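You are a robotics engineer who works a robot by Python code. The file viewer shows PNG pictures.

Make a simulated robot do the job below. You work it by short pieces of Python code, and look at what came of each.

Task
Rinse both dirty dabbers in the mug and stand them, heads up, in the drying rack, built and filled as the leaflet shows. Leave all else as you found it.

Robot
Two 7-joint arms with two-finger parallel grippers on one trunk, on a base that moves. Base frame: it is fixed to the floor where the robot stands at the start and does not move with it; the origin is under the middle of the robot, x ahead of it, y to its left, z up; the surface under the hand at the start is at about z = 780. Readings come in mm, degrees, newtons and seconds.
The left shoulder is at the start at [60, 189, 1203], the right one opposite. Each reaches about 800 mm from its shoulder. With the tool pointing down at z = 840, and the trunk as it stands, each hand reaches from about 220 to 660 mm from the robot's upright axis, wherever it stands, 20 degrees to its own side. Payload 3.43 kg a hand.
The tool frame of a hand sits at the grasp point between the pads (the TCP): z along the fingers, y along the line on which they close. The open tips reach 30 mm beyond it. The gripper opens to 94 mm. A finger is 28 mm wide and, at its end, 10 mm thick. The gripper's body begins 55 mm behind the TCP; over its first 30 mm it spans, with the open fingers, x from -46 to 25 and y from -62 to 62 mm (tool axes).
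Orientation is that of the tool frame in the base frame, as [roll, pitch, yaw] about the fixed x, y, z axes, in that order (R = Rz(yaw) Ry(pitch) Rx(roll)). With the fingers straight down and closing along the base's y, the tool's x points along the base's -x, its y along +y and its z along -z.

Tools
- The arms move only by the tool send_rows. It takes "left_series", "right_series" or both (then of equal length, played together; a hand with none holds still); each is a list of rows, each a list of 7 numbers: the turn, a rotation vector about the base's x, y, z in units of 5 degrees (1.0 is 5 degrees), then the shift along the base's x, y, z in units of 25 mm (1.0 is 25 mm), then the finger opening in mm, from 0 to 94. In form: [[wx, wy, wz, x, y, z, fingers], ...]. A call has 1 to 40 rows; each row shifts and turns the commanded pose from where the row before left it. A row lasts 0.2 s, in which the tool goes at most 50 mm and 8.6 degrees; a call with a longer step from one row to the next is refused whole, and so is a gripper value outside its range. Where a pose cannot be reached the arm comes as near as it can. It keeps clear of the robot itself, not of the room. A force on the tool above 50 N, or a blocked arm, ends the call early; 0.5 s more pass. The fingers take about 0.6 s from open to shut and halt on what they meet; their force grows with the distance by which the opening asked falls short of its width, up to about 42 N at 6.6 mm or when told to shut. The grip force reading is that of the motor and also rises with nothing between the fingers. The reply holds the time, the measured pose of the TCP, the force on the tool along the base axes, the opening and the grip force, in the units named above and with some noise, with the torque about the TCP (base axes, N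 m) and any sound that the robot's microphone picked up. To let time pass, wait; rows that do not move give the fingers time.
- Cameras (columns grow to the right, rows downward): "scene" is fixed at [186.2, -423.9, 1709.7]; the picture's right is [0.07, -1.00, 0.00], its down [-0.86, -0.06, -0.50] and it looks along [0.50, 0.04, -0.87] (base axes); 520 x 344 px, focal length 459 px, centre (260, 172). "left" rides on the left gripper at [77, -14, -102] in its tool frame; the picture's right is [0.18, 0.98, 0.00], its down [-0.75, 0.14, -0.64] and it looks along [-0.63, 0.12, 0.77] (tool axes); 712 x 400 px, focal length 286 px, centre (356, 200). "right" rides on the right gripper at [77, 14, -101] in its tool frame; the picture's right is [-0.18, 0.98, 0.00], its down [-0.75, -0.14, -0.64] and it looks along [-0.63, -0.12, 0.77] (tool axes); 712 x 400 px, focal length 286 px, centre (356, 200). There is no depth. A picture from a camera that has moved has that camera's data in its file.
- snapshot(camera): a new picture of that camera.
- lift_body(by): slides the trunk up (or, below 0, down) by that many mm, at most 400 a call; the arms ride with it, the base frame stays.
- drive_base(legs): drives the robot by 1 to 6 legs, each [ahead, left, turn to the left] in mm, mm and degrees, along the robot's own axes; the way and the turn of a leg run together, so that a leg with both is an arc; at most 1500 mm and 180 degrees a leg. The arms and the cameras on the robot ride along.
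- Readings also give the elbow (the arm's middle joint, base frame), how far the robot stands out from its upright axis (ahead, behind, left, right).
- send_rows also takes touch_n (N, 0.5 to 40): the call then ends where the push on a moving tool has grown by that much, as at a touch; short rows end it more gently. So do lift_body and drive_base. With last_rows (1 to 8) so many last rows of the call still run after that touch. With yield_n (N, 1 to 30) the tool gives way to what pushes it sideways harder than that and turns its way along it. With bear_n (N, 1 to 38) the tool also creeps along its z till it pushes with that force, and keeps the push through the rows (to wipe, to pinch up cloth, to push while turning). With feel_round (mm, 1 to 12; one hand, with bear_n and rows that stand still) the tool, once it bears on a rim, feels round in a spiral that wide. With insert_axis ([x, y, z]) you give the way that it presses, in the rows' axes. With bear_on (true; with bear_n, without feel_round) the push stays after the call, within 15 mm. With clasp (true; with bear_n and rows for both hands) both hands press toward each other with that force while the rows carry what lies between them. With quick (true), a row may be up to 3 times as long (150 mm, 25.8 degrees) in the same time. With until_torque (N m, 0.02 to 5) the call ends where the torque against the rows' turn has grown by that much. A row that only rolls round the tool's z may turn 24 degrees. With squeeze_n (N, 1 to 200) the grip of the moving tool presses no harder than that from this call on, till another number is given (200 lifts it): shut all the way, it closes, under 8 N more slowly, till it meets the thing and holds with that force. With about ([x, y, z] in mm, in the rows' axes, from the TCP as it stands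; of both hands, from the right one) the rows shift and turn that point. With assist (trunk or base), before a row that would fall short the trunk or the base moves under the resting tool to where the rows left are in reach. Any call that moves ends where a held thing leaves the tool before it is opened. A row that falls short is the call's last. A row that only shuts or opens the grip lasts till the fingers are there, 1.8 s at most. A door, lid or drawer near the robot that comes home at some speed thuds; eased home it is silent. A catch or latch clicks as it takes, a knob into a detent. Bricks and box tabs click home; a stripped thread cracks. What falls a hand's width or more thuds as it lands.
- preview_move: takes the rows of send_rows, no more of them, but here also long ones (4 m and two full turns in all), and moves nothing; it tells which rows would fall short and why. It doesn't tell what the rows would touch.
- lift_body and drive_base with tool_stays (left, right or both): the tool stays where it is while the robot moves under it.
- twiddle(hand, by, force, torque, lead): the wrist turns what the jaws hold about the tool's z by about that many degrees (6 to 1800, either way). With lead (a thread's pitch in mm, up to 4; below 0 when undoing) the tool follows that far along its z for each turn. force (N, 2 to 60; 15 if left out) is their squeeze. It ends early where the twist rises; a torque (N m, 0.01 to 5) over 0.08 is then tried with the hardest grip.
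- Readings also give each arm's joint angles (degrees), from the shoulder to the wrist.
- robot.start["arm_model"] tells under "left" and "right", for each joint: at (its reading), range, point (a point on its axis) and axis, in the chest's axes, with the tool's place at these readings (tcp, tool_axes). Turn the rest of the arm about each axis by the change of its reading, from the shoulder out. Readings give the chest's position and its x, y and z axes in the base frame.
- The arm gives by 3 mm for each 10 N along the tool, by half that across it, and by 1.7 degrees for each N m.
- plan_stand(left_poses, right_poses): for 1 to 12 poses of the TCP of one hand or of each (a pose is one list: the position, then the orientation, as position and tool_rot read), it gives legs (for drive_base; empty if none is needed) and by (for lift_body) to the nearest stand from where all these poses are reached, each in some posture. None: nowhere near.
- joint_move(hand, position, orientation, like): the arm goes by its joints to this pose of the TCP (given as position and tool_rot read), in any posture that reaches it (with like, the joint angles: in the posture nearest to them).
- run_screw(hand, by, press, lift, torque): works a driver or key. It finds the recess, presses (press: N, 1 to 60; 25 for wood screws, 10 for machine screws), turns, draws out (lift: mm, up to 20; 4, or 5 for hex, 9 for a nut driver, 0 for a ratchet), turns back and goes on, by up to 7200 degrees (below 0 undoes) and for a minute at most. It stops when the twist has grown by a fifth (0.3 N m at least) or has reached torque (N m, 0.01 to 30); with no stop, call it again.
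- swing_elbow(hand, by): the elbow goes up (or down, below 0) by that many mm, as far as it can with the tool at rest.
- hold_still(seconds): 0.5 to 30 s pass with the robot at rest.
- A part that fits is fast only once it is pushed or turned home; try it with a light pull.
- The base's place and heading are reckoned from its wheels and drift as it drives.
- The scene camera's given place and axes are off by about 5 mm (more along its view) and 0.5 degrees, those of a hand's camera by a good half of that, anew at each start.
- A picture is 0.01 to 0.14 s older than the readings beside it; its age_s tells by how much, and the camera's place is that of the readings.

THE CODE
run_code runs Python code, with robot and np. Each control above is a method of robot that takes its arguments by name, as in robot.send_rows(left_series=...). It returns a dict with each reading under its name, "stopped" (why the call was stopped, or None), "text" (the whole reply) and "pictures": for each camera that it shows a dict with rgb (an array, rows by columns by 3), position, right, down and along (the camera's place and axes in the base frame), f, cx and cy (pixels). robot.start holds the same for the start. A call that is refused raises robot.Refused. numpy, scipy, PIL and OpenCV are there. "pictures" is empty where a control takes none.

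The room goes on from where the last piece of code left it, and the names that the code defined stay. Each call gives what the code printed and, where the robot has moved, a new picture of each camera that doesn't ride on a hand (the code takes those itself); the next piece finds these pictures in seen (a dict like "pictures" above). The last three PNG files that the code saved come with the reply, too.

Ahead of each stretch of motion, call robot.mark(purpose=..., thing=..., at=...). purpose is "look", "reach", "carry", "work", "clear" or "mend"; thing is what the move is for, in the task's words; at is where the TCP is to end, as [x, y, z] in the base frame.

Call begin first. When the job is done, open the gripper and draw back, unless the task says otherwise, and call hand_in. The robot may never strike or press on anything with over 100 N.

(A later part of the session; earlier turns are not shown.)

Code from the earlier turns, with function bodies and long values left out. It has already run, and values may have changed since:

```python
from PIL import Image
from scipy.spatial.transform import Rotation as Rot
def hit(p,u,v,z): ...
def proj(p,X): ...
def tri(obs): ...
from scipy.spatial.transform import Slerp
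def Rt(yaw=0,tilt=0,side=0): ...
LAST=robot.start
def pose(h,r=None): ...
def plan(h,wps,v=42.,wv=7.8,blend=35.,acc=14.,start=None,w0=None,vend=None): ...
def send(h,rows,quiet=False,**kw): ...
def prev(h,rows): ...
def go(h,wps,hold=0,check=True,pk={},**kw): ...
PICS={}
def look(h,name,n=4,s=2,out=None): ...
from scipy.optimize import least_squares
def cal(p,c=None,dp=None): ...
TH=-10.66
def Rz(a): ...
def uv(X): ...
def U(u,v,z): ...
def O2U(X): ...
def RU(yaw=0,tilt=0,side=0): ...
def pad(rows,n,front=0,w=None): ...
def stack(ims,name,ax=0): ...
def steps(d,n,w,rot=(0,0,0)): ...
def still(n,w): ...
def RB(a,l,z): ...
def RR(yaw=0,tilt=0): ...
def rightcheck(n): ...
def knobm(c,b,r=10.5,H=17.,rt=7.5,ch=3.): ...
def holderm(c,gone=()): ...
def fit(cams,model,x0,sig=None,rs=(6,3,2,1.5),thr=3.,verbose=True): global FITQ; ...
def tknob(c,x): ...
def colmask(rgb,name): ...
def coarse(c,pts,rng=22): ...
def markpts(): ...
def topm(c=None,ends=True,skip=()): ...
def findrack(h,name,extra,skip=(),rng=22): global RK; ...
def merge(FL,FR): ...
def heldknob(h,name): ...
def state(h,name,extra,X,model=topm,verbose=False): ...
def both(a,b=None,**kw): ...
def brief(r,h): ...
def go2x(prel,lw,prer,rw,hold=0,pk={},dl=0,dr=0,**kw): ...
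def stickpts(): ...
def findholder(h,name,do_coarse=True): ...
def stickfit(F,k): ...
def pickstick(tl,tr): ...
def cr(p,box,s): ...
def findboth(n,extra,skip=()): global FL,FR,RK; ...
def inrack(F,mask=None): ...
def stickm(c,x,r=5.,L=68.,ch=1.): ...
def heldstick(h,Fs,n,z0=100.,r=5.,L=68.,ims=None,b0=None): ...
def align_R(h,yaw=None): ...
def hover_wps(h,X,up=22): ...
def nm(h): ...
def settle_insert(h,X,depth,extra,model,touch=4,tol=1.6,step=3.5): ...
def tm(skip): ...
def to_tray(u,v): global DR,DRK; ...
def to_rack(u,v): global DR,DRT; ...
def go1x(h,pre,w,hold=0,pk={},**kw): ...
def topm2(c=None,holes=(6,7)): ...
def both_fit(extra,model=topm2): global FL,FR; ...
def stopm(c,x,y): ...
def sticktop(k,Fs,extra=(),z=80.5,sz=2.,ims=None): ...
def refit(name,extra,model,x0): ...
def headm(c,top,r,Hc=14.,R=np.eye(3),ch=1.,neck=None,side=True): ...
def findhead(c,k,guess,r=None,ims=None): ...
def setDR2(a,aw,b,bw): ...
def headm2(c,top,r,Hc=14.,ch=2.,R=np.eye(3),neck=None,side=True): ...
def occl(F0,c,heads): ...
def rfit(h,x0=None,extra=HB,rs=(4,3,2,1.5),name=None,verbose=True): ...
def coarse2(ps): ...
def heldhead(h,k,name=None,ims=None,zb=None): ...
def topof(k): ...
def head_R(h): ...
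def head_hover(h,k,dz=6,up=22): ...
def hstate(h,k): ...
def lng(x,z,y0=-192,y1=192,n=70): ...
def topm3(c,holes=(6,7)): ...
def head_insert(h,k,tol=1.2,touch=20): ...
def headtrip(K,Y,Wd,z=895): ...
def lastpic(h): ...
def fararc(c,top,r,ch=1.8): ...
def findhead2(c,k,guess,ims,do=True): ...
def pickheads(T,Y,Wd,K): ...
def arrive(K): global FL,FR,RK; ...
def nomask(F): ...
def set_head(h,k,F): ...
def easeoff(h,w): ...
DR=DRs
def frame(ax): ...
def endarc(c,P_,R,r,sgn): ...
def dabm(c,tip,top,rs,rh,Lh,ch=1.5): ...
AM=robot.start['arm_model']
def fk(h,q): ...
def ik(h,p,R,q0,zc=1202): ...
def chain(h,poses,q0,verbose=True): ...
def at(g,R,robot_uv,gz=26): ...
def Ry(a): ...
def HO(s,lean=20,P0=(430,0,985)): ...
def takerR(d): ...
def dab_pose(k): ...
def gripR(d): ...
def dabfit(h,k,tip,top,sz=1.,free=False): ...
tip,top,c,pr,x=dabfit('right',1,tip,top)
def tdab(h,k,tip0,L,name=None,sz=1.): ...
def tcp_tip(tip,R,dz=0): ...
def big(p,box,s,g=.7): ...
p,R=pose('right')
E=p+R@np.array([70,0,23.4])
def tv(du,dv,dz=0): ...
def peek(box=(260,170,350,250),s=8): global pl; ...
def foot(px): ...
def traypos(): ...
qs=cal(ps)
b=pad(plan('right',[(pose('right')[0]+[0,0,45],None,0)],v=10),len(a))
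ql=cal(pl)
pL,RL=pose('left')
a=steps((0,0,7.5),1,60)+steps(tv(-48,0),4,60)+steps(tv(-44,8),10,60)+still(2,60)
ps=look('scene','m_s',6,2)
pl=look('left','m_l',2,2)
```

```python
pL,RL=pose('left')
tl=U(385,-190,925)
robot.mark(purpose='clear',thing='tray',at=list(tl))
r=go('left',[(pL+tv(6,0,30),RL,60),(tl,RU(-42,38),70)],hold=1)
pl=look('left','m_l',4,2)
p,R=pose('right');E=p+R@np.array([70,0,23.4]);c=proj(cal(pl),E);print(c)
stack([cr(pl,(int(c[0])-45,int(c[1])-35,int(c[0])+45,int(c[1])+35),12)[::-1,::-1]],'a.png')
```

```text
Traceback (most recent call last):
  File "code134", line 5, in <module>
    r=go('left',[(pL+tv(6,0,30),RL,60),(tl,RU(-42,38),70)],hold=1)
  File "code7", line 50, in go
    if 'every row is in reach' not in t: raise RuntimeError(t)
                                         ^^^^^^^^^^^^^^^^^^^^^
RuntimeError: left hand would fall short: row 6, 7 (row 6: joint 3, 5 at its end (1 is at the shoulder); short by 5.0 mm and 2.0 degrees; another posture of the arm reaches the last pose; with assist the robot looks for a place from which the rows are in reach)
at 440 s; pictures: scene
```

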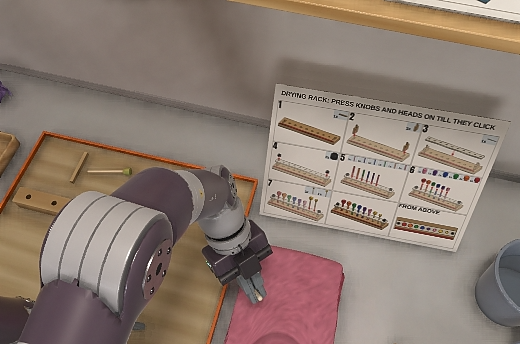

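```python
print(np.array(AM['left']['range']).T,np.array(AM['right']['range']).T)
AL=50.
def taker(d,n,al=AL):
    n=n-d*(n@d);n/=np.linalg.norm(n);z=-np.cos(np.radians(al))*d+np.sin(np.radians(al))*n
    x=-(d-z*(d@z));x/=np.linalg.norm(x);return np.c_[x,np.cross(z,x),z]
def chain2(h,poses,q0):
    q=np.array(q0,float);p0,R0_,_=fk(h,q);p0=p0+[0,0,1202];out=[]
    for n,p,R in poses:
        sl=Slerp([0,1],Rot.from_matrix([R0_,R]));we=0;wm=99
        for t in np.linspace(0,1,5)[1:]:
            q,e,mg=ik(h,p0+t*(np.array(p)-p0),sl(t).as_matrix(),q);we=max(we,e);wm=min(wm,mg)
        p0,R0_=np.array(p,float),R;out.append((n,np.round(q),round(we,1),round(wm),round(mg)))
    return out
qL=LAST['left_joint angles'];qR=LAST['right_joint angles']
# insertion with left at tilt 50 for various stands
for us in(10,-60,-120):
  for vs in(-765,-850,-930,-1000):
    G=np.array([370-us,-879-vs,855.]);R=Rt(-9,50)
    o=chain2('left',[('mid',[400,120,1000],Rt(-30,45)),('hov',G+[0,0,60]-R@[0,0,26],R),('ins',G-R@[0,0,26],R)],qL)
    print(us,vs,o[1:])
```

```text
[[-129.  -18.  -26.    2. -164. -115. -172.]
 [ 129.  155.   95.  147.  164.   55.  172.]] [[-129.  -18.  -26.    2. -164. -115. -172.]
 [ 129.  155.   95.  147.  164.   55.  172.]]
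10 -765 [('hov', array([ -43.,   -6.,   95.,   62.,  164.,    5., -138.]), np.float64(89.4), 0, 0), ('ins', array([ -42.,   10.,   95.,   53.,  164.,   13., -140.]), np.float64(93.3), 0, 0)]
10 -850 [('hov', array([ -29.,  -13.,   95.,   85.,  164.,   30., -152.]), np.float64(75.8), 0, 0), ('ins', array([ -27.,    8.,   95.,   74.,  164.,   41., -156.]), np.float64(79.0), 0, 0)]
10 -930 [('hov', array([ -14.,  -12.,   95.,   97.,  164.,   48., -166.]), np.float64(52.2), 0, 0), ('ins', array([ -13.,    9.,   95.,   84.,  164.,   55., -168.]), np.float64(54.6), 0, 0)]
10 -1000 [('hov', array([  -2.,  -12.,   95.,  102.,  164.,   53., -172.]), np.float64(27.2), 0, 0), ('ins', array([  -3.,    7.,   95.,   88.,  164.,   55., -172.]), np.float64(33.9), 0, 0)]
-60 -765 [('hov', array([ -38.,    4.,   95.,   46.,  164.,    2., -143.]), np.float64(74.8), 0, 0), ('ins', array([ -38.,   19.,   95.,   36.,  164.,    8., -143.]), np.float64(77.8), 0, 0)]
-60 -850 [('hov', array([ -26.,   -4.,   95.,   68.,  164.,   22., -154.]), np.float64(62.2), 0, 0), ('ins', array([ -25.,   13.,   95.,   58.,  164.,   30., -155.]), np.float64(65.3), 0, 0)]
-60 -930 [('hov', array([ -14.,   -7.,   95.,   80.,  164.,   36., -164.]), np.float64(42.6), 0, 0), ('ins', array([ -13.,   12.,   95.,   69.,  164.,   44., -166.]), np.float64(45.1), 0, 0)]
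-60 -1000 [('hov', array([  -3.,   -7.,   95.,   86.,  164.,   43., -172.]), np.float64(20.7), 0, 0), ('ins', array([  -3.,   12.,   95.,   73.,  164.,   49., -172.]), np.float64(23.8), 0, 0)]
-120 -765 [('hov', array([-47.,  23.,  79.,  47.,  67., -31., -37.]), np.float64(46.4), 0, 16), ('ins', array([-47.,  43.,  60.,  57.,  53., -36., -20.]), np.float64(0.0), 26, 35)]
-120 -850 [('hov', array([ -24.,    5.,   95.,   51.,  164.,   15., -154.]), np.float64(51.2), 0, 0), ('ins', array([ -24.,   20.,   95.,   40.,  164.,   20., -155.]), np.float64(53.8), 0, 0)]
-120 -930 [('hov', array([ -14.,    0.,   95.,   63.,  164.,   26., -163.]), np.float64(34.3), 0, 0), ('ins', array([ -13.,   17.,   95.,   52.,  164.,   33., -164.]), np.float64(36.8), 0, 0)]
-120 -1000 [('hov', array([  -4.,   -1.,   95.,   69.,  164.,   33., -170.]), np.float64(15.7), 0, 0), ('ins', array([  -3.,   16.,   95.,   58.,  164.,   39., -171.]), np.float64(18.1), 0, 0)]
at 440 s; pictures: none, as the robot has not moved
```

```python
def bestik(h,p,R,seeds=None):
    s=1 if h=='left' else -1
    seeds=seeds or [[0,30,30,80,0,-30,0],[20,40,20,90,30,-50,-30],[20,40,20,90,-30,-50,30],[0,30,60,80,60,-30,-60]]
    o=[ik(h,p,R,np.array(q,float)) for q in seeds];o=[x for x in o if x[1]<1]
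    return max(o,key=lambda x:x[2]) if o else None
for h,vh,yaw,vss in(('left',-879,-9,(-765,-850,-930,-1000)),('right',-918,-9,(-950,-850,-765,-700))):
 for us in(10,-60,-120):
  for vs in vss:
    G=np.array([370-us,vh-vs,855.]);R=Rt(yaw,50)
    o=bestik(h,G-R@[0,0,26],R)
    print(h,us,vs,None if o is None else (np.round(o[0]),round(o[2])))
```

```text
left 10 -765 (array([-65.,  48.,  42.,  92.,  55., -51.,   2.]), 53)
left 10 -850 (array([-56.,  46.,  47., 104.,  40., -62.,  14.]), 43)
left 10 -930 (array([-41.,  43.,  56., 108.,  25., -74.,  14.]), 39)
left 10 -1000 (array([-18.,  41.,  63., 109.,   7., -83.,   5.]), 32)
left -60 -765 (array([-54.,  51.,  38.,  86.,  48., -47.,  -4.]), 57)
left -60 -850 (array([-44.,  49.,  40., 100.,  32., -57.,   6.]), 47)
left -60 -930 (array([-29.,  46.,  46., 105.,  17., -66.,   6.]), 42)
left -60 -1000 (array([-12.,  45.,  49., 107.,   2., -72.,   1.]), 40)
left -120 -765 (array([-47.,  55.,  33.,  80.,  45., -42., -10.]), 59)
left -120 -850 (array([-37.,  53.,  34.,  94.,  27., -50.,   0.]), 53)
left -120 -930 (array([-23.,  50.,  38., 100.,  13., -58.,   2.]), 47)
left -120 -1000 (array([ -9.,  49.,  39., 103.,  -0., -62.,  -0.]), 44)
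right 10 -950 (array([-63.,  47.,  43.,  96.,  67., -52.,   8.]), 51)
right 10 -850 (array([-50.,  44.,  52., 106.,  47., -63.,  21.]), 41)
right 10 -765 (array([-27.,  45.,  57., 111.,  27., -78.,  19.]), 36)
right 10 -700 (array([  1.,  42.,  63., 109.,   6., -84.,   5.]), 31)
right -60 -950 (array([-52.,  50.,  39.,  91.,  61., -50.,  -0.]), 56)
right -60 -850 (array([-37.,  47.,  44., 102.,  40., -60.,  11.]), 45)
right -60 -765 (array([-18.,  45.,  49., 106.,  22., -68.,  10.]), 41)
right -60 -700 (array([  0.,  45.,  50., 107.,   7., -72.,   3.]), 40)
right -120 -950 (array([-44.,  54.,  34.,  85.,  59., -46.,  -8.]), 60)
right -120 -850 (array([-30.,  51.,  37.,  97.,  37., -53.,   3.]), 50)
right -120 -765 (array([-14.,  49.,  40., 101.,  20., -59.,   5.]), 46)
right -120 -700 (array([  0.,  49.,  40., 103.,   8., -62.,   2.]), 44)
at 440 s; pictures: none, as the robot has not moved
```

```python
AL=55.
def HO2(s,rise,roll,phi,yaw=0,al=AL):
    """s=+1 right gives. head direction points to the taker's side, raised by rise; roll about it; returns Rg,Rk,d"""
    Rg=Rz(yaw*s)@Ry(-roll)@Rt(-90*s,-rise);d=Rg[:,0];zg=Rg[:,2];f=Rz(yaw*s)@Ry(-roll)@np.array([1.,0,0])
    n=np.cos(np.radians(phi))*(-zg)+np.sin(np.radians(phi))*f
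    return Rg,taker(d,n,al),d
us,vs=10,-765
Gr=np.array([611-us,-799-vs,893.])+30*np.array([np.cos(np.radians(-50)),np.sin(np.radians(-50)),0]);Rr=Rt(-50,41)
o=chain2('right',[('c',[430,-150,1020],Rt(-70,35)),('above',Gr+[0,0,110]-Rr@[0,0,23.4],Rr),('in',Gr-Rr@[0,0,23.4],Rr),('above',Gr+[0,0,110]-Rr@[0,0,23.4],Rr)],qR);print(o);qR2=o[-1][1]
res=[]
for rise in(15,30,45):
 for roll in(0,20):
  for phi in(80,100):
   for yaw in (0,20):
    Rg,Rk,d=HO2(1,rise,roll,phi,yaw);P=np.array([480,-20,1010.])
    a=chain2('right',[('ho',P-Rg@[0,0,23.4],Rg)],qR2)[0]
    b=bestik('left',P+38*d-Rk@[0,0,26],Rk)
    print(rise,roll,phi,yaw,'R',a[1:],'L',None if b is None else (np.round(b[0]),round(b[2])),'ang',round(np.degrees(np.arccos(Rg[:,2]@Rk[:,2]))))
```

```text
[('c', array([-24.,  33.,  12., 111., -57.,  43., 144.]), np.float64(0.0), 5, 12), ('above', array([-28.,  63.,  -2.,  69., -52.,  54., 112.]), np.float64(0.0), 1, 1), ('in', array([-28.,  77.,   0.,  60., -57.,  50., 119.]), np.float64(0.0), 3, 5), ('above', array([-28.,  63.,  -1.,  69., -52.,  54., 112.]), np.float64(0.0), 1, 1)]
15 0 80 0 R (array([-15.,  40.,   3.,  97.,  24.,  38.,  86.]), np.float64(0.0), 5, 17) L (array([ -9.,  26.,  70.,  88., -28., -93.,  70.]), 22) ang 98
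15 0 80 20 R (array([-14.,  44.,   0.,  93.,  21.,  46.,  69.]), np.float64(0.0), 6, 9) L (array([-30.,  22.,  75.,  89.,  14., -96.,  74.]), 19) ang 98
15 0 100 0 R (array([-15.,  40.,   3.,  97.,  24.,  38.,  86.]), np.float64(0.0), 5, 17) L (array([-13.,  23.,  52., 109., -20., -77.,  82.]), 38) ang 82
15 0 100 20 R (array([-14.,  44.,   0.,  93.,  21.,  46.,  69.]), np.float64(0.0), 6, 9) L (array([-33.,  18.,  58., 107.,  20., -76.,  84.]), 36) ang 82
15 20 80 0 R (array([-18.,  14.,  40.,  93.,  41.,  13.,  67.]), np.float64(0.0), 12, 32) L (array([  -8.,   37.,   79.,   67.,  -30., -108.,   59.]), 7) ang 98
15 20 80 20 R (array([-13.,  24.,  25.,  99.,  51.,  22.,  34.]), np.float64(0.0), 14, 33) L (array([ -29.,   34.,   83.,   68.,   12., -111.,   61.]), 4) ang 98
15 20 100 0 R (array([-18.,  14.,  40.,  93.,  41.,  13.,  67.]), np.float64(0.0), 12, 32) L (array([-13.,  25.,  73.,  88., -18., -96.,  71.]), 19) ang 82
15 20 100 20 R (array([-13.,  24.,  25.,  99.,  51.,  22.,  34.]), np.float64(0.0), 14, 33) L (array([-36.,  23.,  75.,  87.,  25., -96.,  75.]), 19) ang 82
30 0 80 0 R (array([ -7.,  41.,   4., 100.,  48.,  42.,  59.]), np.float64(0.0), 8, 13) L (array([-11.,  20.,  62., 100., -24., -83.,  59.]), 32) ang 98
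30 0 80 20 R (array([-8., 49., -2., 91., 37., 55., 52.]), np.float64(0.0), 0, 0) L (array([-32.,  19.,  64., 102.,  17., -85.,  61.]), 30) ang 98
30 0 100 0 R (array([ -7.,  41.,   4., 100.,  48.,  42.,  59.]), np.float64(0.0), 8, 13) L (array([-18.,  14.,  51., 112., -10., -63.,  70.]), 32) ang 82
30 0 100 20 R (array([-8., 49., -2., 91., 37., 55., 52.]), np.float64(0.0), 0, 0) L (array([-37.,  16.,  49., 112.,  29., -63.,  68.]), 34) ang 82
30 20 80 0 R (array([-9., 15., 42., 93., 79., 27., 22.]), np.float64(0.0), 16, 28) L (array([ -11.,   27.,   76.,   81.,  -24., -101.,   46.]), 14) ang 98
30 20 80 20 R (array([ -6.,  35.,  13., 102.,  64.,  38.,  15.]), np.float64(0.0), 16, 17) L (array([ -34.,   26.,   79.,   82.,   19., -103.,   50.]), 12) ang 98
30 20 100 0 R (array([-9., 15., 42., 93., 79., 27., 22.]), np.float64(0.0), 16, 28) L (array([-21.,  18.,  69.,  97.,  -5., -88.,  60.]), 26) ang 82
30 20 100 20 R (array([ -6.,  35.,  13., 102.,  64.,  38.,  15.]), np.float64(0.0), 16, 17) L (array([-42.,  21.,  65.,  97.,  37., -86.,  62.]), 29) ang 82
45 0 80 0 R (array([ -1.,  47.,   3., 101.,  64.,  52.,  39.]), np.float64(0.0), 3, 3) L (array([-15.,  19.,  50., 112., -17., -73.,  47.]), 35) ang 98
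45 0 80 20 R (array([ -3.,  56., -12., 102.,  52.,  55.,  37.]), np.float64(23.2), 0, 0) L (array([-35.,  17.,  52., 111.,  23., -73.,  47.]), 35) ang 98
45 0 100 0 R (array([ -1.,  47.,   3., 101.,  64.,  52.,  39.]), np.float64(0.0), 3, 3) L (array([-25.,  14.,  42., 116.,   5., -52.,  53.]), 31) ang 82
45 0 100 20 R (array([ -3.,  56., -12., 102.,  52.,  55.,  37.]), np.float64(23.2), 0, 0) L (array([-40.,  16.,  41., 113.,  45., -52.,  45.]), 34) ang 82
45 20 80 0 R (array([-1., 25., 35., 95., 87., 45.,  6.]), np.float64(0.0), 10, 10) L (array([-17.,  20.,  72.,  92., -13., -94.,  35.]), 21) ang 98
45 20 80 20 R (array([  0.,  50.,   0., 101.,  66.,  55.,   9.]), np.float64(0.0), 0, 0) L (array([-39.,  20.,  73.,  91.,  29., -92.,  38.]), 22) ang 98
45 20 100 0 R (array([-1., 25., 35., 95., 87., 45.,  6.]), np.float64(0.0), 10, 10) L (array([-29.,  18.,  60., 106.,  11., -82.,  48.]), 33) ang 82
45 20 100 20 R (array([  0.,  50.,   0., 101.,  66.,  55.,   9.]), np.float64(0.0), 0, 0) L (array([-48.,  22.,  55., 101.,  50., -78.,  46.]), 37) ang 82
at 440 s; pictures: none, as the robot has not moved
```

```python
def rinseG(yaw,us,vs,z=893.,off=30): return np.array([611-us,-799-vs,z])+off*np.array([np.cos(np.radians(yaw)),np.sin(np.radians(yaw)),0])
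for us,vs in((10,-765),(10,-850),(10,-700)):
 for yaw in(-50,-35,35,50):
  Rr=Rt(yaw,41);Gr=rinseG(yaw,us,vs)
  o=chain2('right',[('c',[430,-170,1020],Rt(min(yaw,-20),15)),('above',Gr+[0,0,100]-Rr@[0,0,23.4],Rr),('in',Gr-Rr@[0,0,23.4],Rr)],qR)
  b=bestik('right',Gr-Rr@[0,0,23.4],Rr)
  Rg,Rk,d=HO2(1,25,20,100);P=np.array([480,-20,1010.]);a=chain2('right',[('up',Gr+[0,0,100]-Rr@[0,0,23.4],Rr),('ho',P-Rg@[0,0,23.4],Rg)],o[-1][1])[1]
  print(us,vs,yaw,[x[1:] for x in o[1:]],'best',None if b is None else (np.round(b[0]),round(b[2])),'HO',a[1:])
```

```text
10 -765 -50 [(array([-28.,  64.,  -1.,  68., -53.,  53., 113.]), np.float64(0.0), 2, 2), (array([-28.,  77.,   0.,  60., -57.,  50., 119.]), np.float64(0.0), 3, 5)] best (array([-28.,  70.,  18.,  47., 125., -51., -64.]), 39) HO (array([-12.,  13.,  43.,  92.,  72.,  22.,  31.]), np.float64(0.0), 15, 31)
10 -765 -35 [(array([-27.,  55.,   7.,  75., -63.,  40., 111.]), np.float64(0.0), 15, 15), (array([-27.,  67.,  11.,  65., -71.,  38., 121.]), np.float64(0.0), 16, 17)] best (array([-27.,  62.,  25.,  55., 112., -39., -63.]), 51) HO (array([-12.,  13.,  43.,  92.,  72.,  22.,  31.]), np.float64(0.0), 24, 31)
10 -765 35 [(array([-11.,  49.,   7.,  90., -77., -16.,  58.]), np.float64(0.0), 33, 33), (array([-11.,  58.,  20.,  75., -56., -19.,  36.]), np.float64(0.0), 37, 46)] best (array([-11.,  60.,  14.,  79., -54., -19.,  34.]), 40) HO (array([-12.,  43., -12., 129., -71., -21., 172.]), np.float64(10.1), 0, 0)
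10 -765 50 [(array([  -8.,   52.,    4.,   86., -100.,  -27.,   67.]), np.float64(0.0), 27, 30), (array([ -8.,  63.,  12.,  74., -85., -26.,  50.]), np.float64(0.0), 34, 38)] best (array([ -8.,  64.,  10.,  76., -84., -26.,  49.]), 36) HO (array([-12.,  43., -12., 129., -71., -21., 172.]), np.float64(10.1), 0, 0)
10 -850 -50 [(array([-35.,  73., -12.,  65., -50.,  55., 113.]), np.float64(18.0), 0, 0), (array([-35.,  89., -12.,  52., -50.,  55., 115.]), np.float64(15.9), 0, 0)] best (array([-35.,  91.,  -1.,  28., 134., -66., -73.]), 25) HO (array([-12.,  13.,  44.,  92.,  72.,  22.,  31.]), np.float64(0.0), 7, 31)
10 -850 -35 [(array([-35.,  66.,  -1.,  61., -53.,  51., 104.]), np.float64(0.0), 4, 4), (array([-35.,  80.,   0.,  52., -57.,  47., 110.]), np.float64(0.0), 6, 8)] best (array([-35.,  75.,  13.,  43., 125., -48., -72.]), 39) HO (array([-12.,  13.,  44.,  92.,  71.,  22.,  32.]), np.float64(0.0), 17, 31)
10 -850 35 [(array([-21.,  54.,   3.,  84., -82.,  -9.,  71.]), np.float64(0.0), 29, 29), (array([-21.,  57.,  28.,  61., -58., -11.,  47.]), np.float64(0.0), 38, 54)] best (array([-21.,  65.,  10.,  74., -46., -13.,  35.]), 36) HO (array([-12.,  43., -12., 129., -71., -21., 172.]), np.float64(10.1), 0, 0)
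10 -850 50 [(array([ -18.,   56.,    3.,   80., -103.,  -21.,   78.]), np.float64(0.0), 26, 29), (array([-18.,  66.,  12.,  68., -85., -21.,  59.]), np.float64(0.0), 33, 38)] best (array([-18.,  68.,   6.,  72., -83., -21.,  57.]), 32) HO (array([-12.,  43., -12., 129., -71., -21., 172.]), np.float64(10.1), 0, 0)
10 -700 -50 [(array([-21.,  57.,   3.,  76., -59.,  46., 115.]), np.float64(0.0), 9, 9), (array([-21.,  70.,   6.,  68., -66.,  43., 124.]), np.float64(0.0), 10, 12)] best (array([-21.,  62.,  25.,  54., 117., -44., -60.]), 47) HO (array([-12.,  14.,  42.,  93.,  72.,  22.,  30.]), np.float64(0.0), 20, 32)
10 -700 -35 [(array([-20.,  46.,  19.,  76., -70.,  35., 113.]), np.float64(0.0), 20, 20), (array([-20.,  52.,  38.,  53., -75.,  34., 119.]), np.float64(0.0), 21, 21)] best (array([-20.,  55.,  31.,  60., 102., -33., -57.]), 57) HO (array([-12.,  11.,  46.,  90.,  70.,  22.,  33.]), np.float64(0.0), 27, 29)
10 -700 35 [(array([ -3.,  48.,   6.,  92., -82., -21.,  56.]), np.float64(0.0), 32, 32), (array([ -3.,  58.,  17.,  79., -64., -23.,  36.]), np.float64(0.0), 36, 43)] best (array([ -3.,  59.,  15.,  81., -63., -23.,  35.]), 41) HO (array([-12.,  43., -12., 129., -71., -21., 172.]), np.float64(10.1), 0, 0)
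10 -700 50 [(array([   0.,   52.,    5.,   87., -103.,  -31.,   63.]), np.float64(0.0), 27, 31), (array([  0.,  63.,  12.,  76., -90., -30.,  48.]), np.float64(0.0), 34, 38)] best (array([  0.,  63.,  11.,  77., -90., -30.,  48.]), 37) HO (array([-12.,  43., -12., 129., -71., -21., 172.]), np.float64(10.1), 0, 0)
at 440 s; pictures: none, as the robot has not moved
```

```python
pL,RL=pose('left');pR,RR_=pose('right')
for mid in ([370,60,930,-25,5],[400,150,950,-10,0],[400,150,980,0,10]):
    o=chain2('left',[('up',[350,-90,870],Rt(-70,32)),('m',mid[:3],Rt(*mid[3:])),('sb',[430,200,1040],Rt(-35,50))],qL);print(o)
Rg,Rk,d=HO2(1,25,20,100);P=np.array([480,-20,1010.])
for q0 in (o[-1][1],[0,30,50,90,-20,-60,20]):
    print(chain2('left',[('sb',[430,200,1040],Rt(-35,50)),('pre',P+38*d-Rk@[0,0,76],Rk),('ho',P+38*d-Rk@[0,0,26],Rk),('hov',np.array([370,-139,920.])-Rt(-9,55)@[0,0,26],Rt(-9,55)),('ins',np.array([370,-139,855.])-Rt(-9,55)@[0,0,26],Rt(-9,55))],q0))
```

```text
[('up', array([ -35.,   18.,   82.,   64.,  119.,   21., -152.]), np.float64(0.0), 9, 13), ('m', array([-22.,  26.,  36., 106.,   2.,   8.,  -5.]), np.float64(0.0), 16, 41), ('sb', array([ 23.,  14.,  36., 120., -66., -45.,  12.]), np.float64(0.0), 25, 27)]
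[('up', array([ -35.,   18.,   82.,   64.,  119.,   21., -152.]), np.float64(0.0), 9, 13), ('m', array([ -6.,  35.,  17., 112.,   0.,  16.,  -4.]), np.float64(0.0), 18, 35), ('sb', array([  23.,   -3.,   61.,  104.,  106.,   42., -156.]), np.float64(0.0), 13, 13)]
[('up', array([ -35.,   18.,   82.,   64.,  119.,   21., -152.]), np.float64(0.0), 9, 13), ('m', array([  -7.,   38.,   -4.,  133.,  153.,   -3., -146.]), np.float64(0.0), 11, 11), ('sb', array([  23.,   -3.,   60.,  104.,  106.,   42., -156.]), np.float64(0.0), 13, 13)]
[('sb', array([  23.,   -3.,   61.,  104.,  106.,   42., -156.]), np.float64(0.0), 13, 13), ('pre', array([ -15.,  -18.,   93.,   90.,  164.,   55., -111.]), np.float64(57.5), 0, 0), ('ho', array([ -16.,  -13.,   95.,   80.,  164.,   55., -110.]), np.float64(52.2), 0, 0), ('hov', array([ -44.,   -2.,   95.,   56.,  164.,    7., -139.]), np.float64(99.9), 0, 0), ('ins', array([ -43.,   15.,   95.,   46.,  164.,   15., -141.]), np.float64(103.6), 0, 0)]
[('sb', array([ 23.,  14.,  37., 120., -66., -45.,  12.]), np.float64(0.0), 27, 27), ('pre', array([-15.,  17.,  74., 103., -12., -99.,  61.]), np.float64(0.0), 16, 16), ('ho', array([-18.,  21.,  70.,  95., -10., -91.,  63.]), np.float64(0.0), 18, 24), ('hov', array([-67.,  40.,  40.,  95.,  62., -52.,  -5.]), np.float64(0.0), 30, 52), ('ins', array([-67.,  52.,  41.,  86.,  59., -54.,  -1.]), np.float64(0.0), 54, 54)]
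at 440 s; pictures: none, as the robot has not moved
```

```python
hd=LAST['robot x, y, heading'][2]
def RBR(R): return Rz(LAST['robot x, y, heading'][2])@R
lw=[(pL+tv(6,0,35),RL,60),(RB(385,50,930),RR(-25,3),50),(RB(420,150,1000),RR(-15,25),45),(RB(430,200,1040),RR(-35,50),40)]
rows=plan('left',lw);print(len(rows),prev('left',rows))
def longrows(p0,R0,wps,w=40):
    out=[]
    for p,R in wps:
        out.append([*(np.degrees(Rot.from_matrix(R@R0.T).as_rotvec())/5),*((p-p0)/25),w]);p0,R0=p,R
    return [[float(x) for x in r] for r in out]
ex=longrows(lw[-1][0],lw[-1][1],[(RB(*(P+38*d-Rk@[0,0,26])),RBR(Rk)),(RB(370,-100,1000),RR(-9,55))])
print(prev('left',rows+ex))
Rr=Rt(-38,41)
rw=[(pR+[0,0,30],RR_,0),(RB(470,-200,1020),RR(-80,30),0),(RB(510,-100,1040),RBR(Rr),0)]
rr=plan('right',rw);print(len(rr),prev('right',rr))
```

```text
18 every row is in reach
left hand would fall short: row 19, 20 (row 19: joint 2, 3, 6 at its end (1 is at the shoulder); short by 97.0 mm and 43.0 degrees; another posture of the arm reaches the last pose; with assist the robot looks for a place from which the rows are in reach)
15 right hand would fall short: row 1 (row 1: joint 6 at its end (1 is at the shoulder); short by 15.0 mm and 1.0 degrees; another posture of the arm reaches the last pose; with assist the robot looks for a place from which the rows are in reach)
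at 440 s; pictures: scene
```

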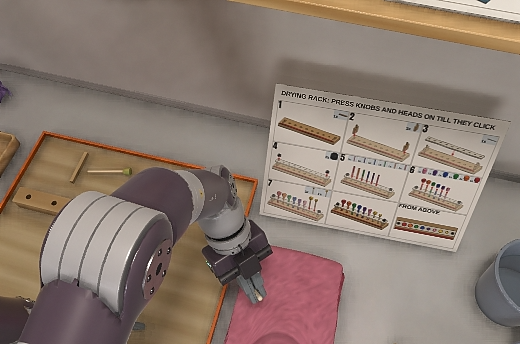

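```python
for m1,m2 in [((440,40,920,-25,-8),(460,170,1000,-5,15)),((450,60,930,-15,0),(460,170,990,0,25)),((470,60,930,-20,-5),(470,170,990,-10,20)),((420,0,900,-35,0),(450,130,980,0,10))]:
    lw=[(pL+tv(6,0,35),RL,60),(RB(*m1[:3]),RR(*m1[3:]),50),(RB(*m2[:3]),RR(*m2[3:]),45),(RB(430,200,1040),RR(-25,52),40)]
    rows=plan('left',lw)
    ex=longrows(lw[-1][0],lw[-1][1],[(RB(*(P+38*d-Rk@[0,0,26])),RBR(Rk)),(RB(370,-100,1000),RR(-9,55))])
    print(m1,len(rows),prev('left',rows+ex)[:150])
rw=[(RB(470,-220,1000),RR(-95,22),0),(RB(510,-100,1040),RBR(Rr),0)]
rr=plan('right',rw);print(len(rr),prev('right',rr))
```

```text
(440, 40, 920, -25, -8) 21 left hand would fall short: row 22, 23 (row 22: joint 2, 6 at its end (1 is at the shoulder); short by 96.0 mm and 40.0 degrees; another posture of th
(450, 60, 930, -15, 0) 21 every row is in reach
(470, 60, 930, -20, -5) 20 left hand would fall short: row 21, 22 (row 21: joint 2, 6 at its end (1 is at the shoulder); short by 96.0 mm and 40.0 degrees; another posture of th
(420, 0, 900, -35, 0) 21 every row is in reach
15 every row is in reach
at 440 s; pictures: scene
```

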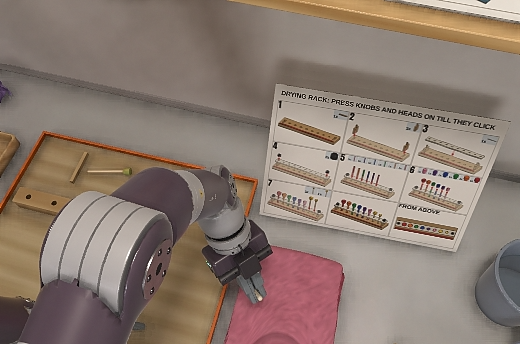

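```python
m1,m2=(450,60,930,-15,0),(460,170,990,0,25)
lw=[(pL+tv(6,0,35),RL,60),(RB(*m1[:3]),RR(*m1[3:]),50),(RB(*m2[:3]),RR(*m2[3:]),45),(RB(430,200,1040),RR(-25,52),40)]
robot.mark(purpose='carry',thing='big dabber to the mug',at=list(rw[-1][0]))
r=go2x([],lw,[],rw,dr=6,hold=1)
print(LAST['left_joint angles'],LAST['right_joint angles'])
pl=look('left','m_l',4,2)
p,R=pose('right');E=p+R@np.array([70,0,23.4]);c=proj(cal(pl),E);print(c)
stack([cr(pl,(int(c[0])-45,int(c[1])-35,int(c[0])+45,int(c[1])+35),12)[::-1,::-1]],'a.png')
```

```text
left t 446.6 stop  [485.6, 38.1, 1037.5] F [-0.9, -0.5, 0.3] w 40.4 g 0.0 heard: None
right t 446.6 stop  [488.7, -273.7, 1040.0] F [-0.7, 0.9, -0.8] w 6.4 g 42.1 heard: None
[19.5, -13.9, 72.8, 102.9, -58.4, -40.1, 19.4] [-26.6, 37.4, 7.1, 108.8, -81.6, 37.3, 137.4]
[100.71  87.94]
at 447 s; pictures: scene, m_l.png, a.png
```

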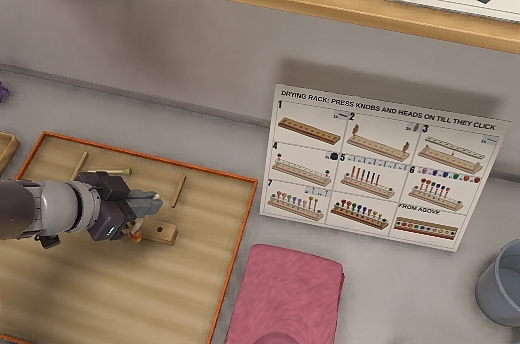

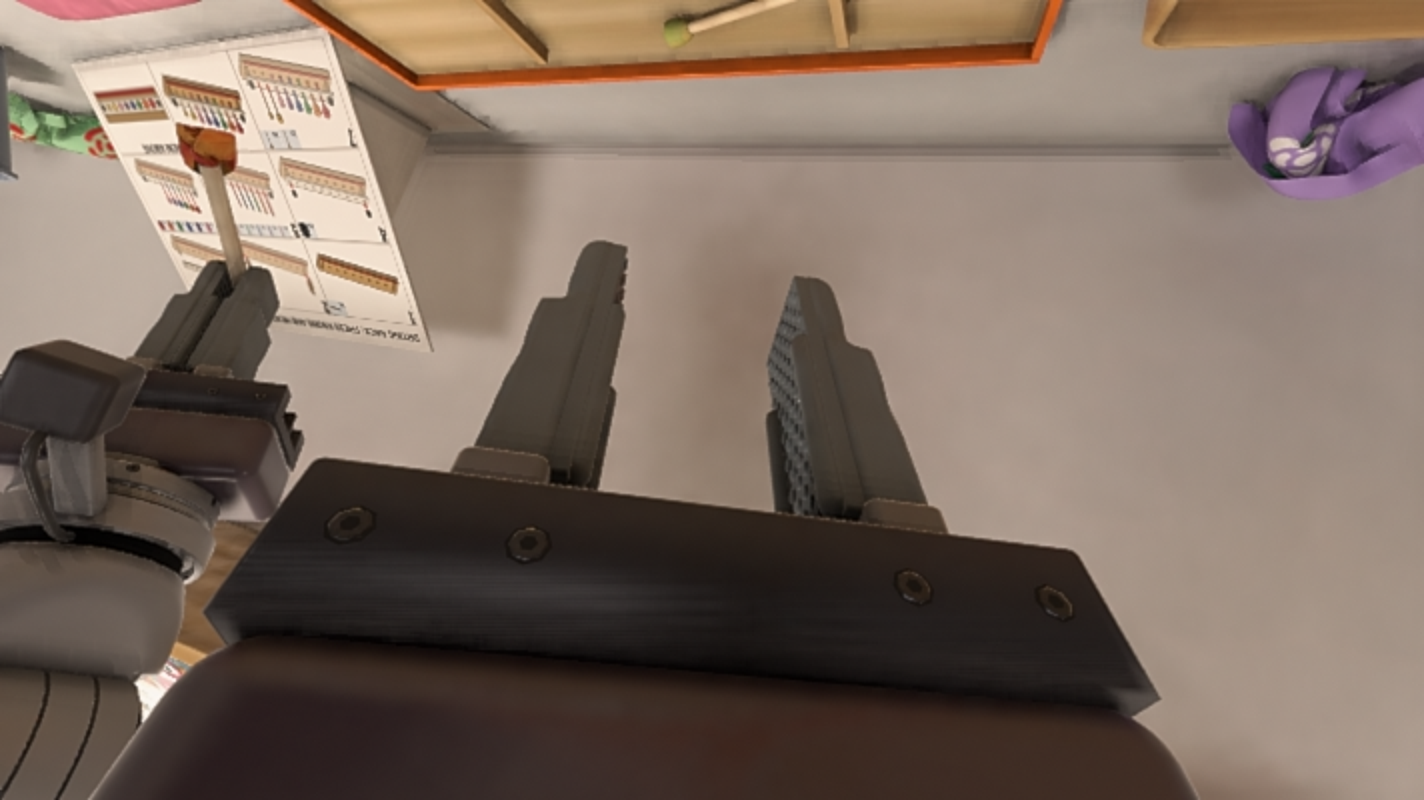

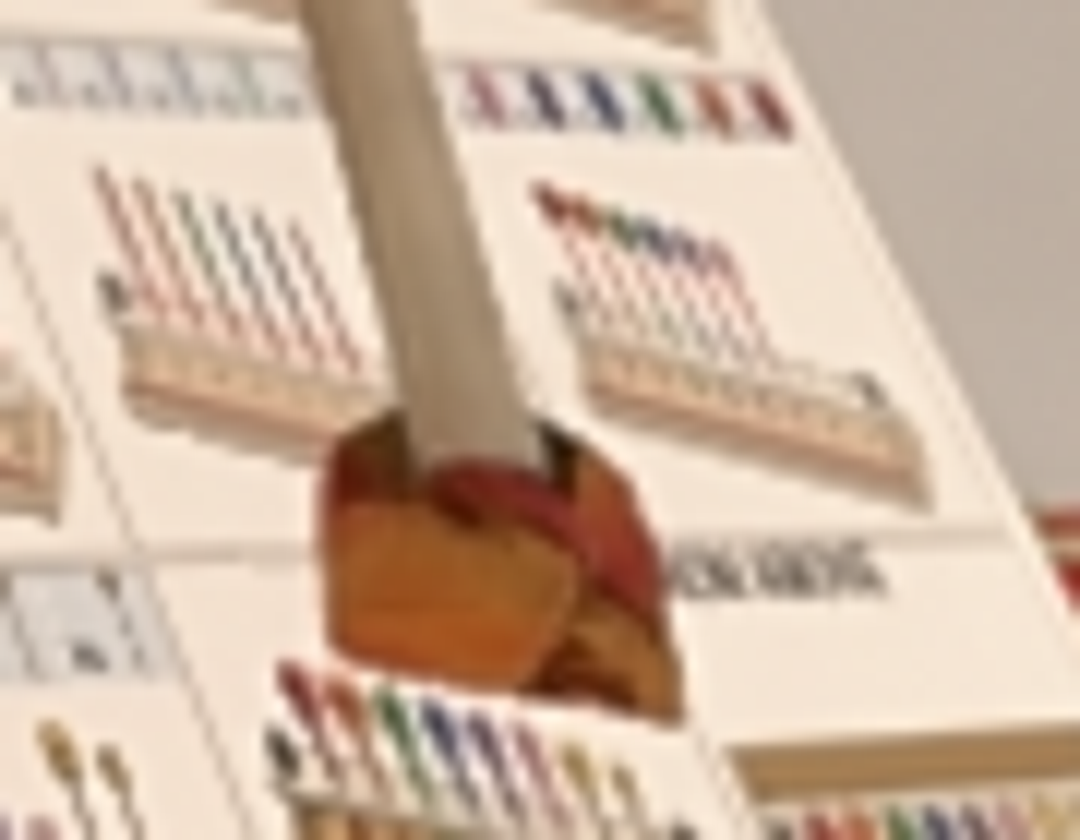

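```python
PICS['d1_dirty']=pl
tgt=U(0,-740,0)
robot.mark(purpose='carry',thing='big dabber to the mug',at=list(pose('right')[0]+tv(-8,-724)))
r=to_rack(0,-740)
pl=look('left','m_l',4,2);pr=look('right','m_r',4,2)
```

```text
drive None t 450.4 [   3.2  -747.73    0.  ] -0.896937671176909 {'stops so far': '1, the hardest at 64 N'} w 40.4 6.4
at 451 s; pictures: scene, m_l.png, m_r.png
```

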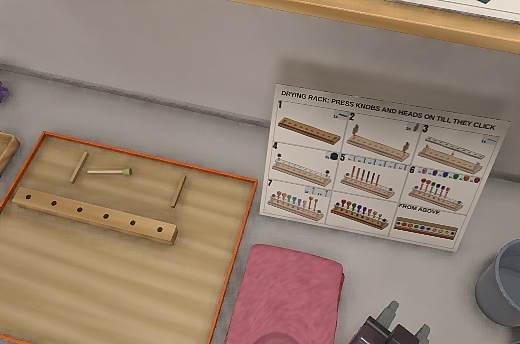

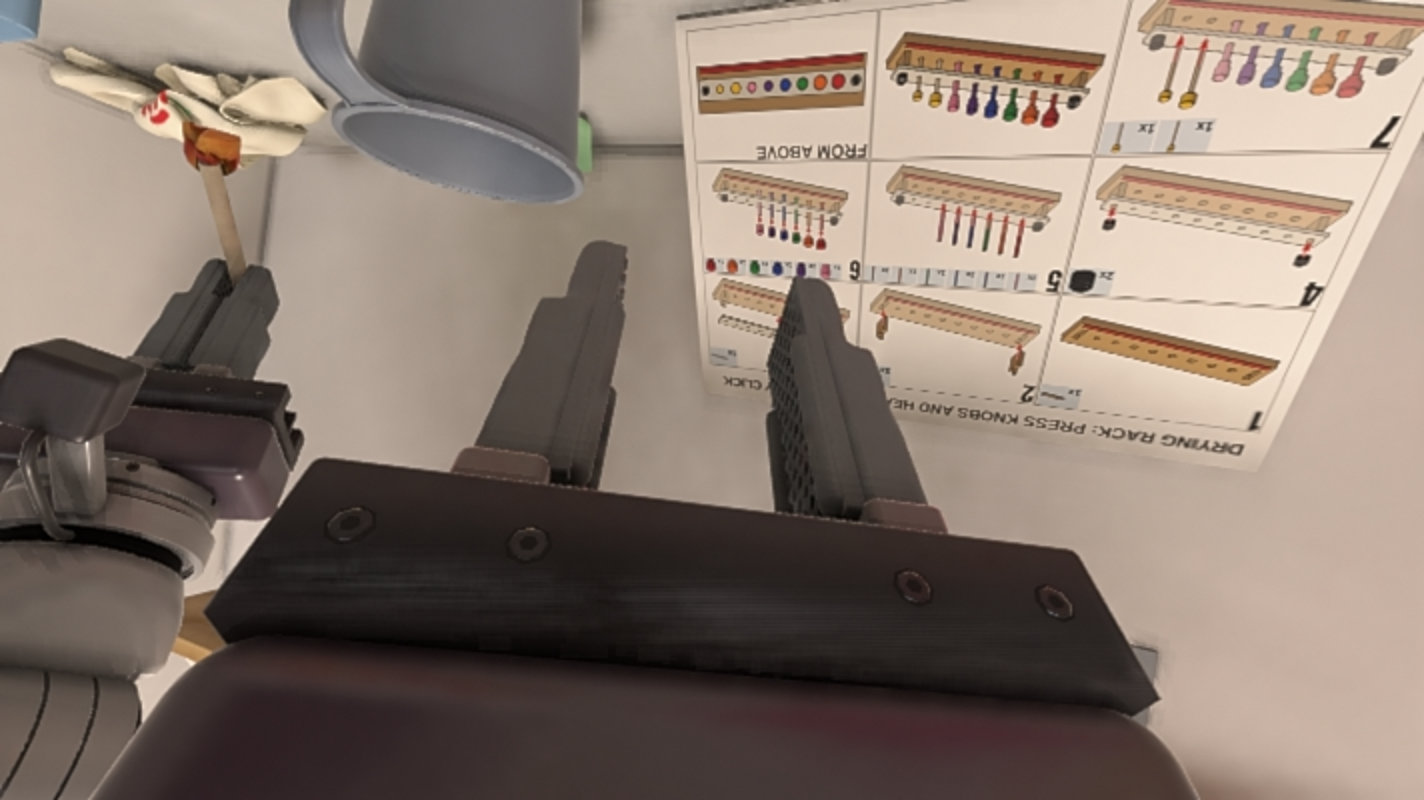

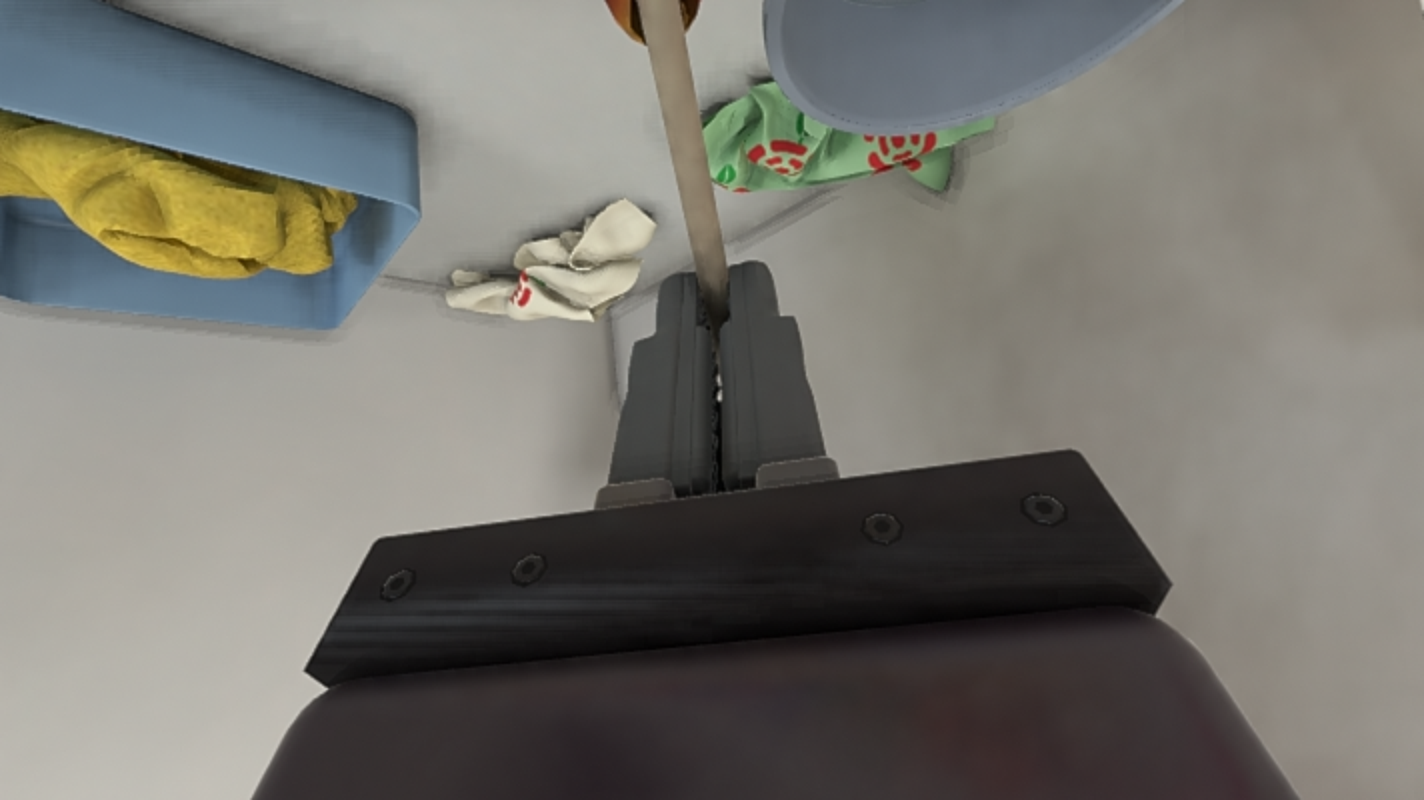

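```python
ql=cal(pl);qr=cal(pr)
ptsL=np.array([(331,122),(350,143),(385,163),(450,189),(520,202),(560,201),(583,183),(560,153),(480,120),(400,104)])/2
ptsR=np.array([(762,20),(772,72),(820,116),(900,131),(1000,111),(1100,62),(1185,0)])/2
def res(x):
    o=[]
    for q,pts in((ql,ptsL),(qr,ptsR)):
        for p_ in pts: o.append(np.linalg.norm(hit(q,*p_,x[2])[:2]-x[:2])-x[3])
    return np.r_[o,(x[2]-918)/3,(x[3]-76)/2]
s_=least_squares(res,np.r_[U(611,-799,918),76]);print(s_.x,np.round(s_.fun,1),O2U(s_.x[:3]))
MG=s_.x[:3]
th=np.linspace(0,2*np.pi,60)
circ=lambda c,r:np.c_[c[0]+r*np.cos(th),c[1]+r*np.sin(th),np.full(60,c[2])]
from PIL import ImageDraw
def draw(p,q,polys,s=2,box=None):
    im=Image.fromarray(p['rgb']);im=im.resize((im.width*s,im.height*s),Image.BICUBIC);D=ImageDraw.Draw(im)
    for P_ in polys:
        for x,y in proj(q,P_)*s: D.ellipse([x-1,y-1,x+1,y+1],fill=(255,0,0))
    if box: im=im.crop([b*s for b in box])
    return np.array(im)
stack([draw(pl,ql,[circ(MG,s_.x[3])],4,(130,0,320,120)),draw(pr,qr,[circ(MG,s_.x[3]),circ(MG-[0,0,58],63)],4,(350,0,620,90))],'a.png')
p,R=pose('right')
# head in tool frame from both cameras
X,e=tri([(ql,105,74),(qr,326,-6)]);print(R.T@(X-p),e)
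```

```text
[ 399.34 -952.07  917.27   76.23] [-2.2 -1.8 -1.3  5.1  1.4 -2.2 -2.   4.4  1.6 -1.9  1.1  1.1 -0.3 -0.2  0.3 -1.1 -2.  -0.2  0.1] [ 604.95 -800.5   917.27]
[74.19  0.3  39.61] [array([0.6, 0.4]), array([-1.2, -0.5])]
at 451 s; pictures: a.png
```

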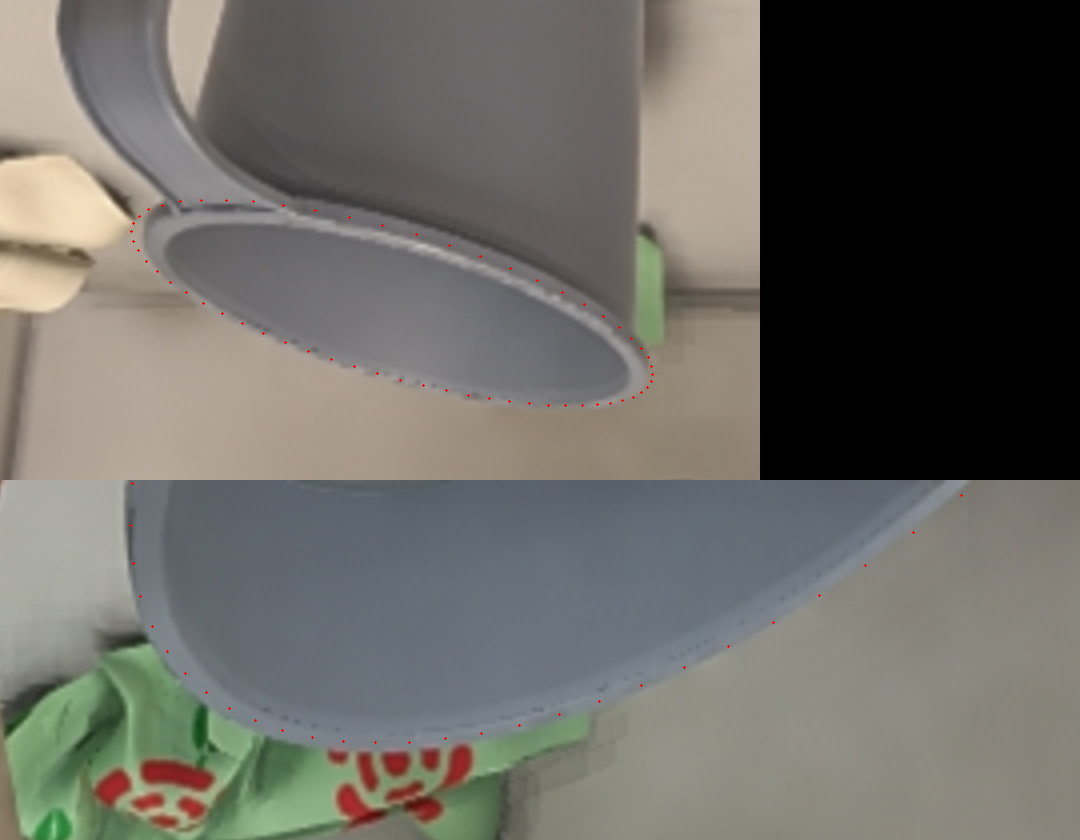

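```python
Rr=RU(-38,41);hv=Rz(-38+TH+DR[2])@np.array([1.,0,0]);sv=np.cross([0,0,1.],hv)
Gr=np.r_[MG[:2],894]+25*hv;Tr=Gr-Rr@[0,0,23.4]
robot.mark(purpose='work',thing='rinse the big dabber in the mug',at=list(Tr))
r=go('right',[(np.r_[Tr[:2],1030],Rr,0),(Tr+[0,0,32],Rr,0)],pk=dict(v=35,blend=25))
r=send('right',steps(Tr-pose('right')[0],4,0),touch_n=4)
pl=look('left','m_l',2,2);pr=look('right','m_r',2,2)
print(LAST['right_joint angles'])
```

```text
right t 453.4 stop  [407.5, -956.3, 943.9] F [-0.1, -0.5, 0.1] w 6.4 g 42.1 heard: None
right t 455.2 stop  [405.0, -961.8, 913.7] F [-0.3, 0.6, -0.3] w 6.4 g 42.1 heard: None
[-25.9, 70.2, 3.2, 72.0, -72.7, 37.8, 124.5]
at 456 s; pictures: scene, m_l.png, m_r.png
```

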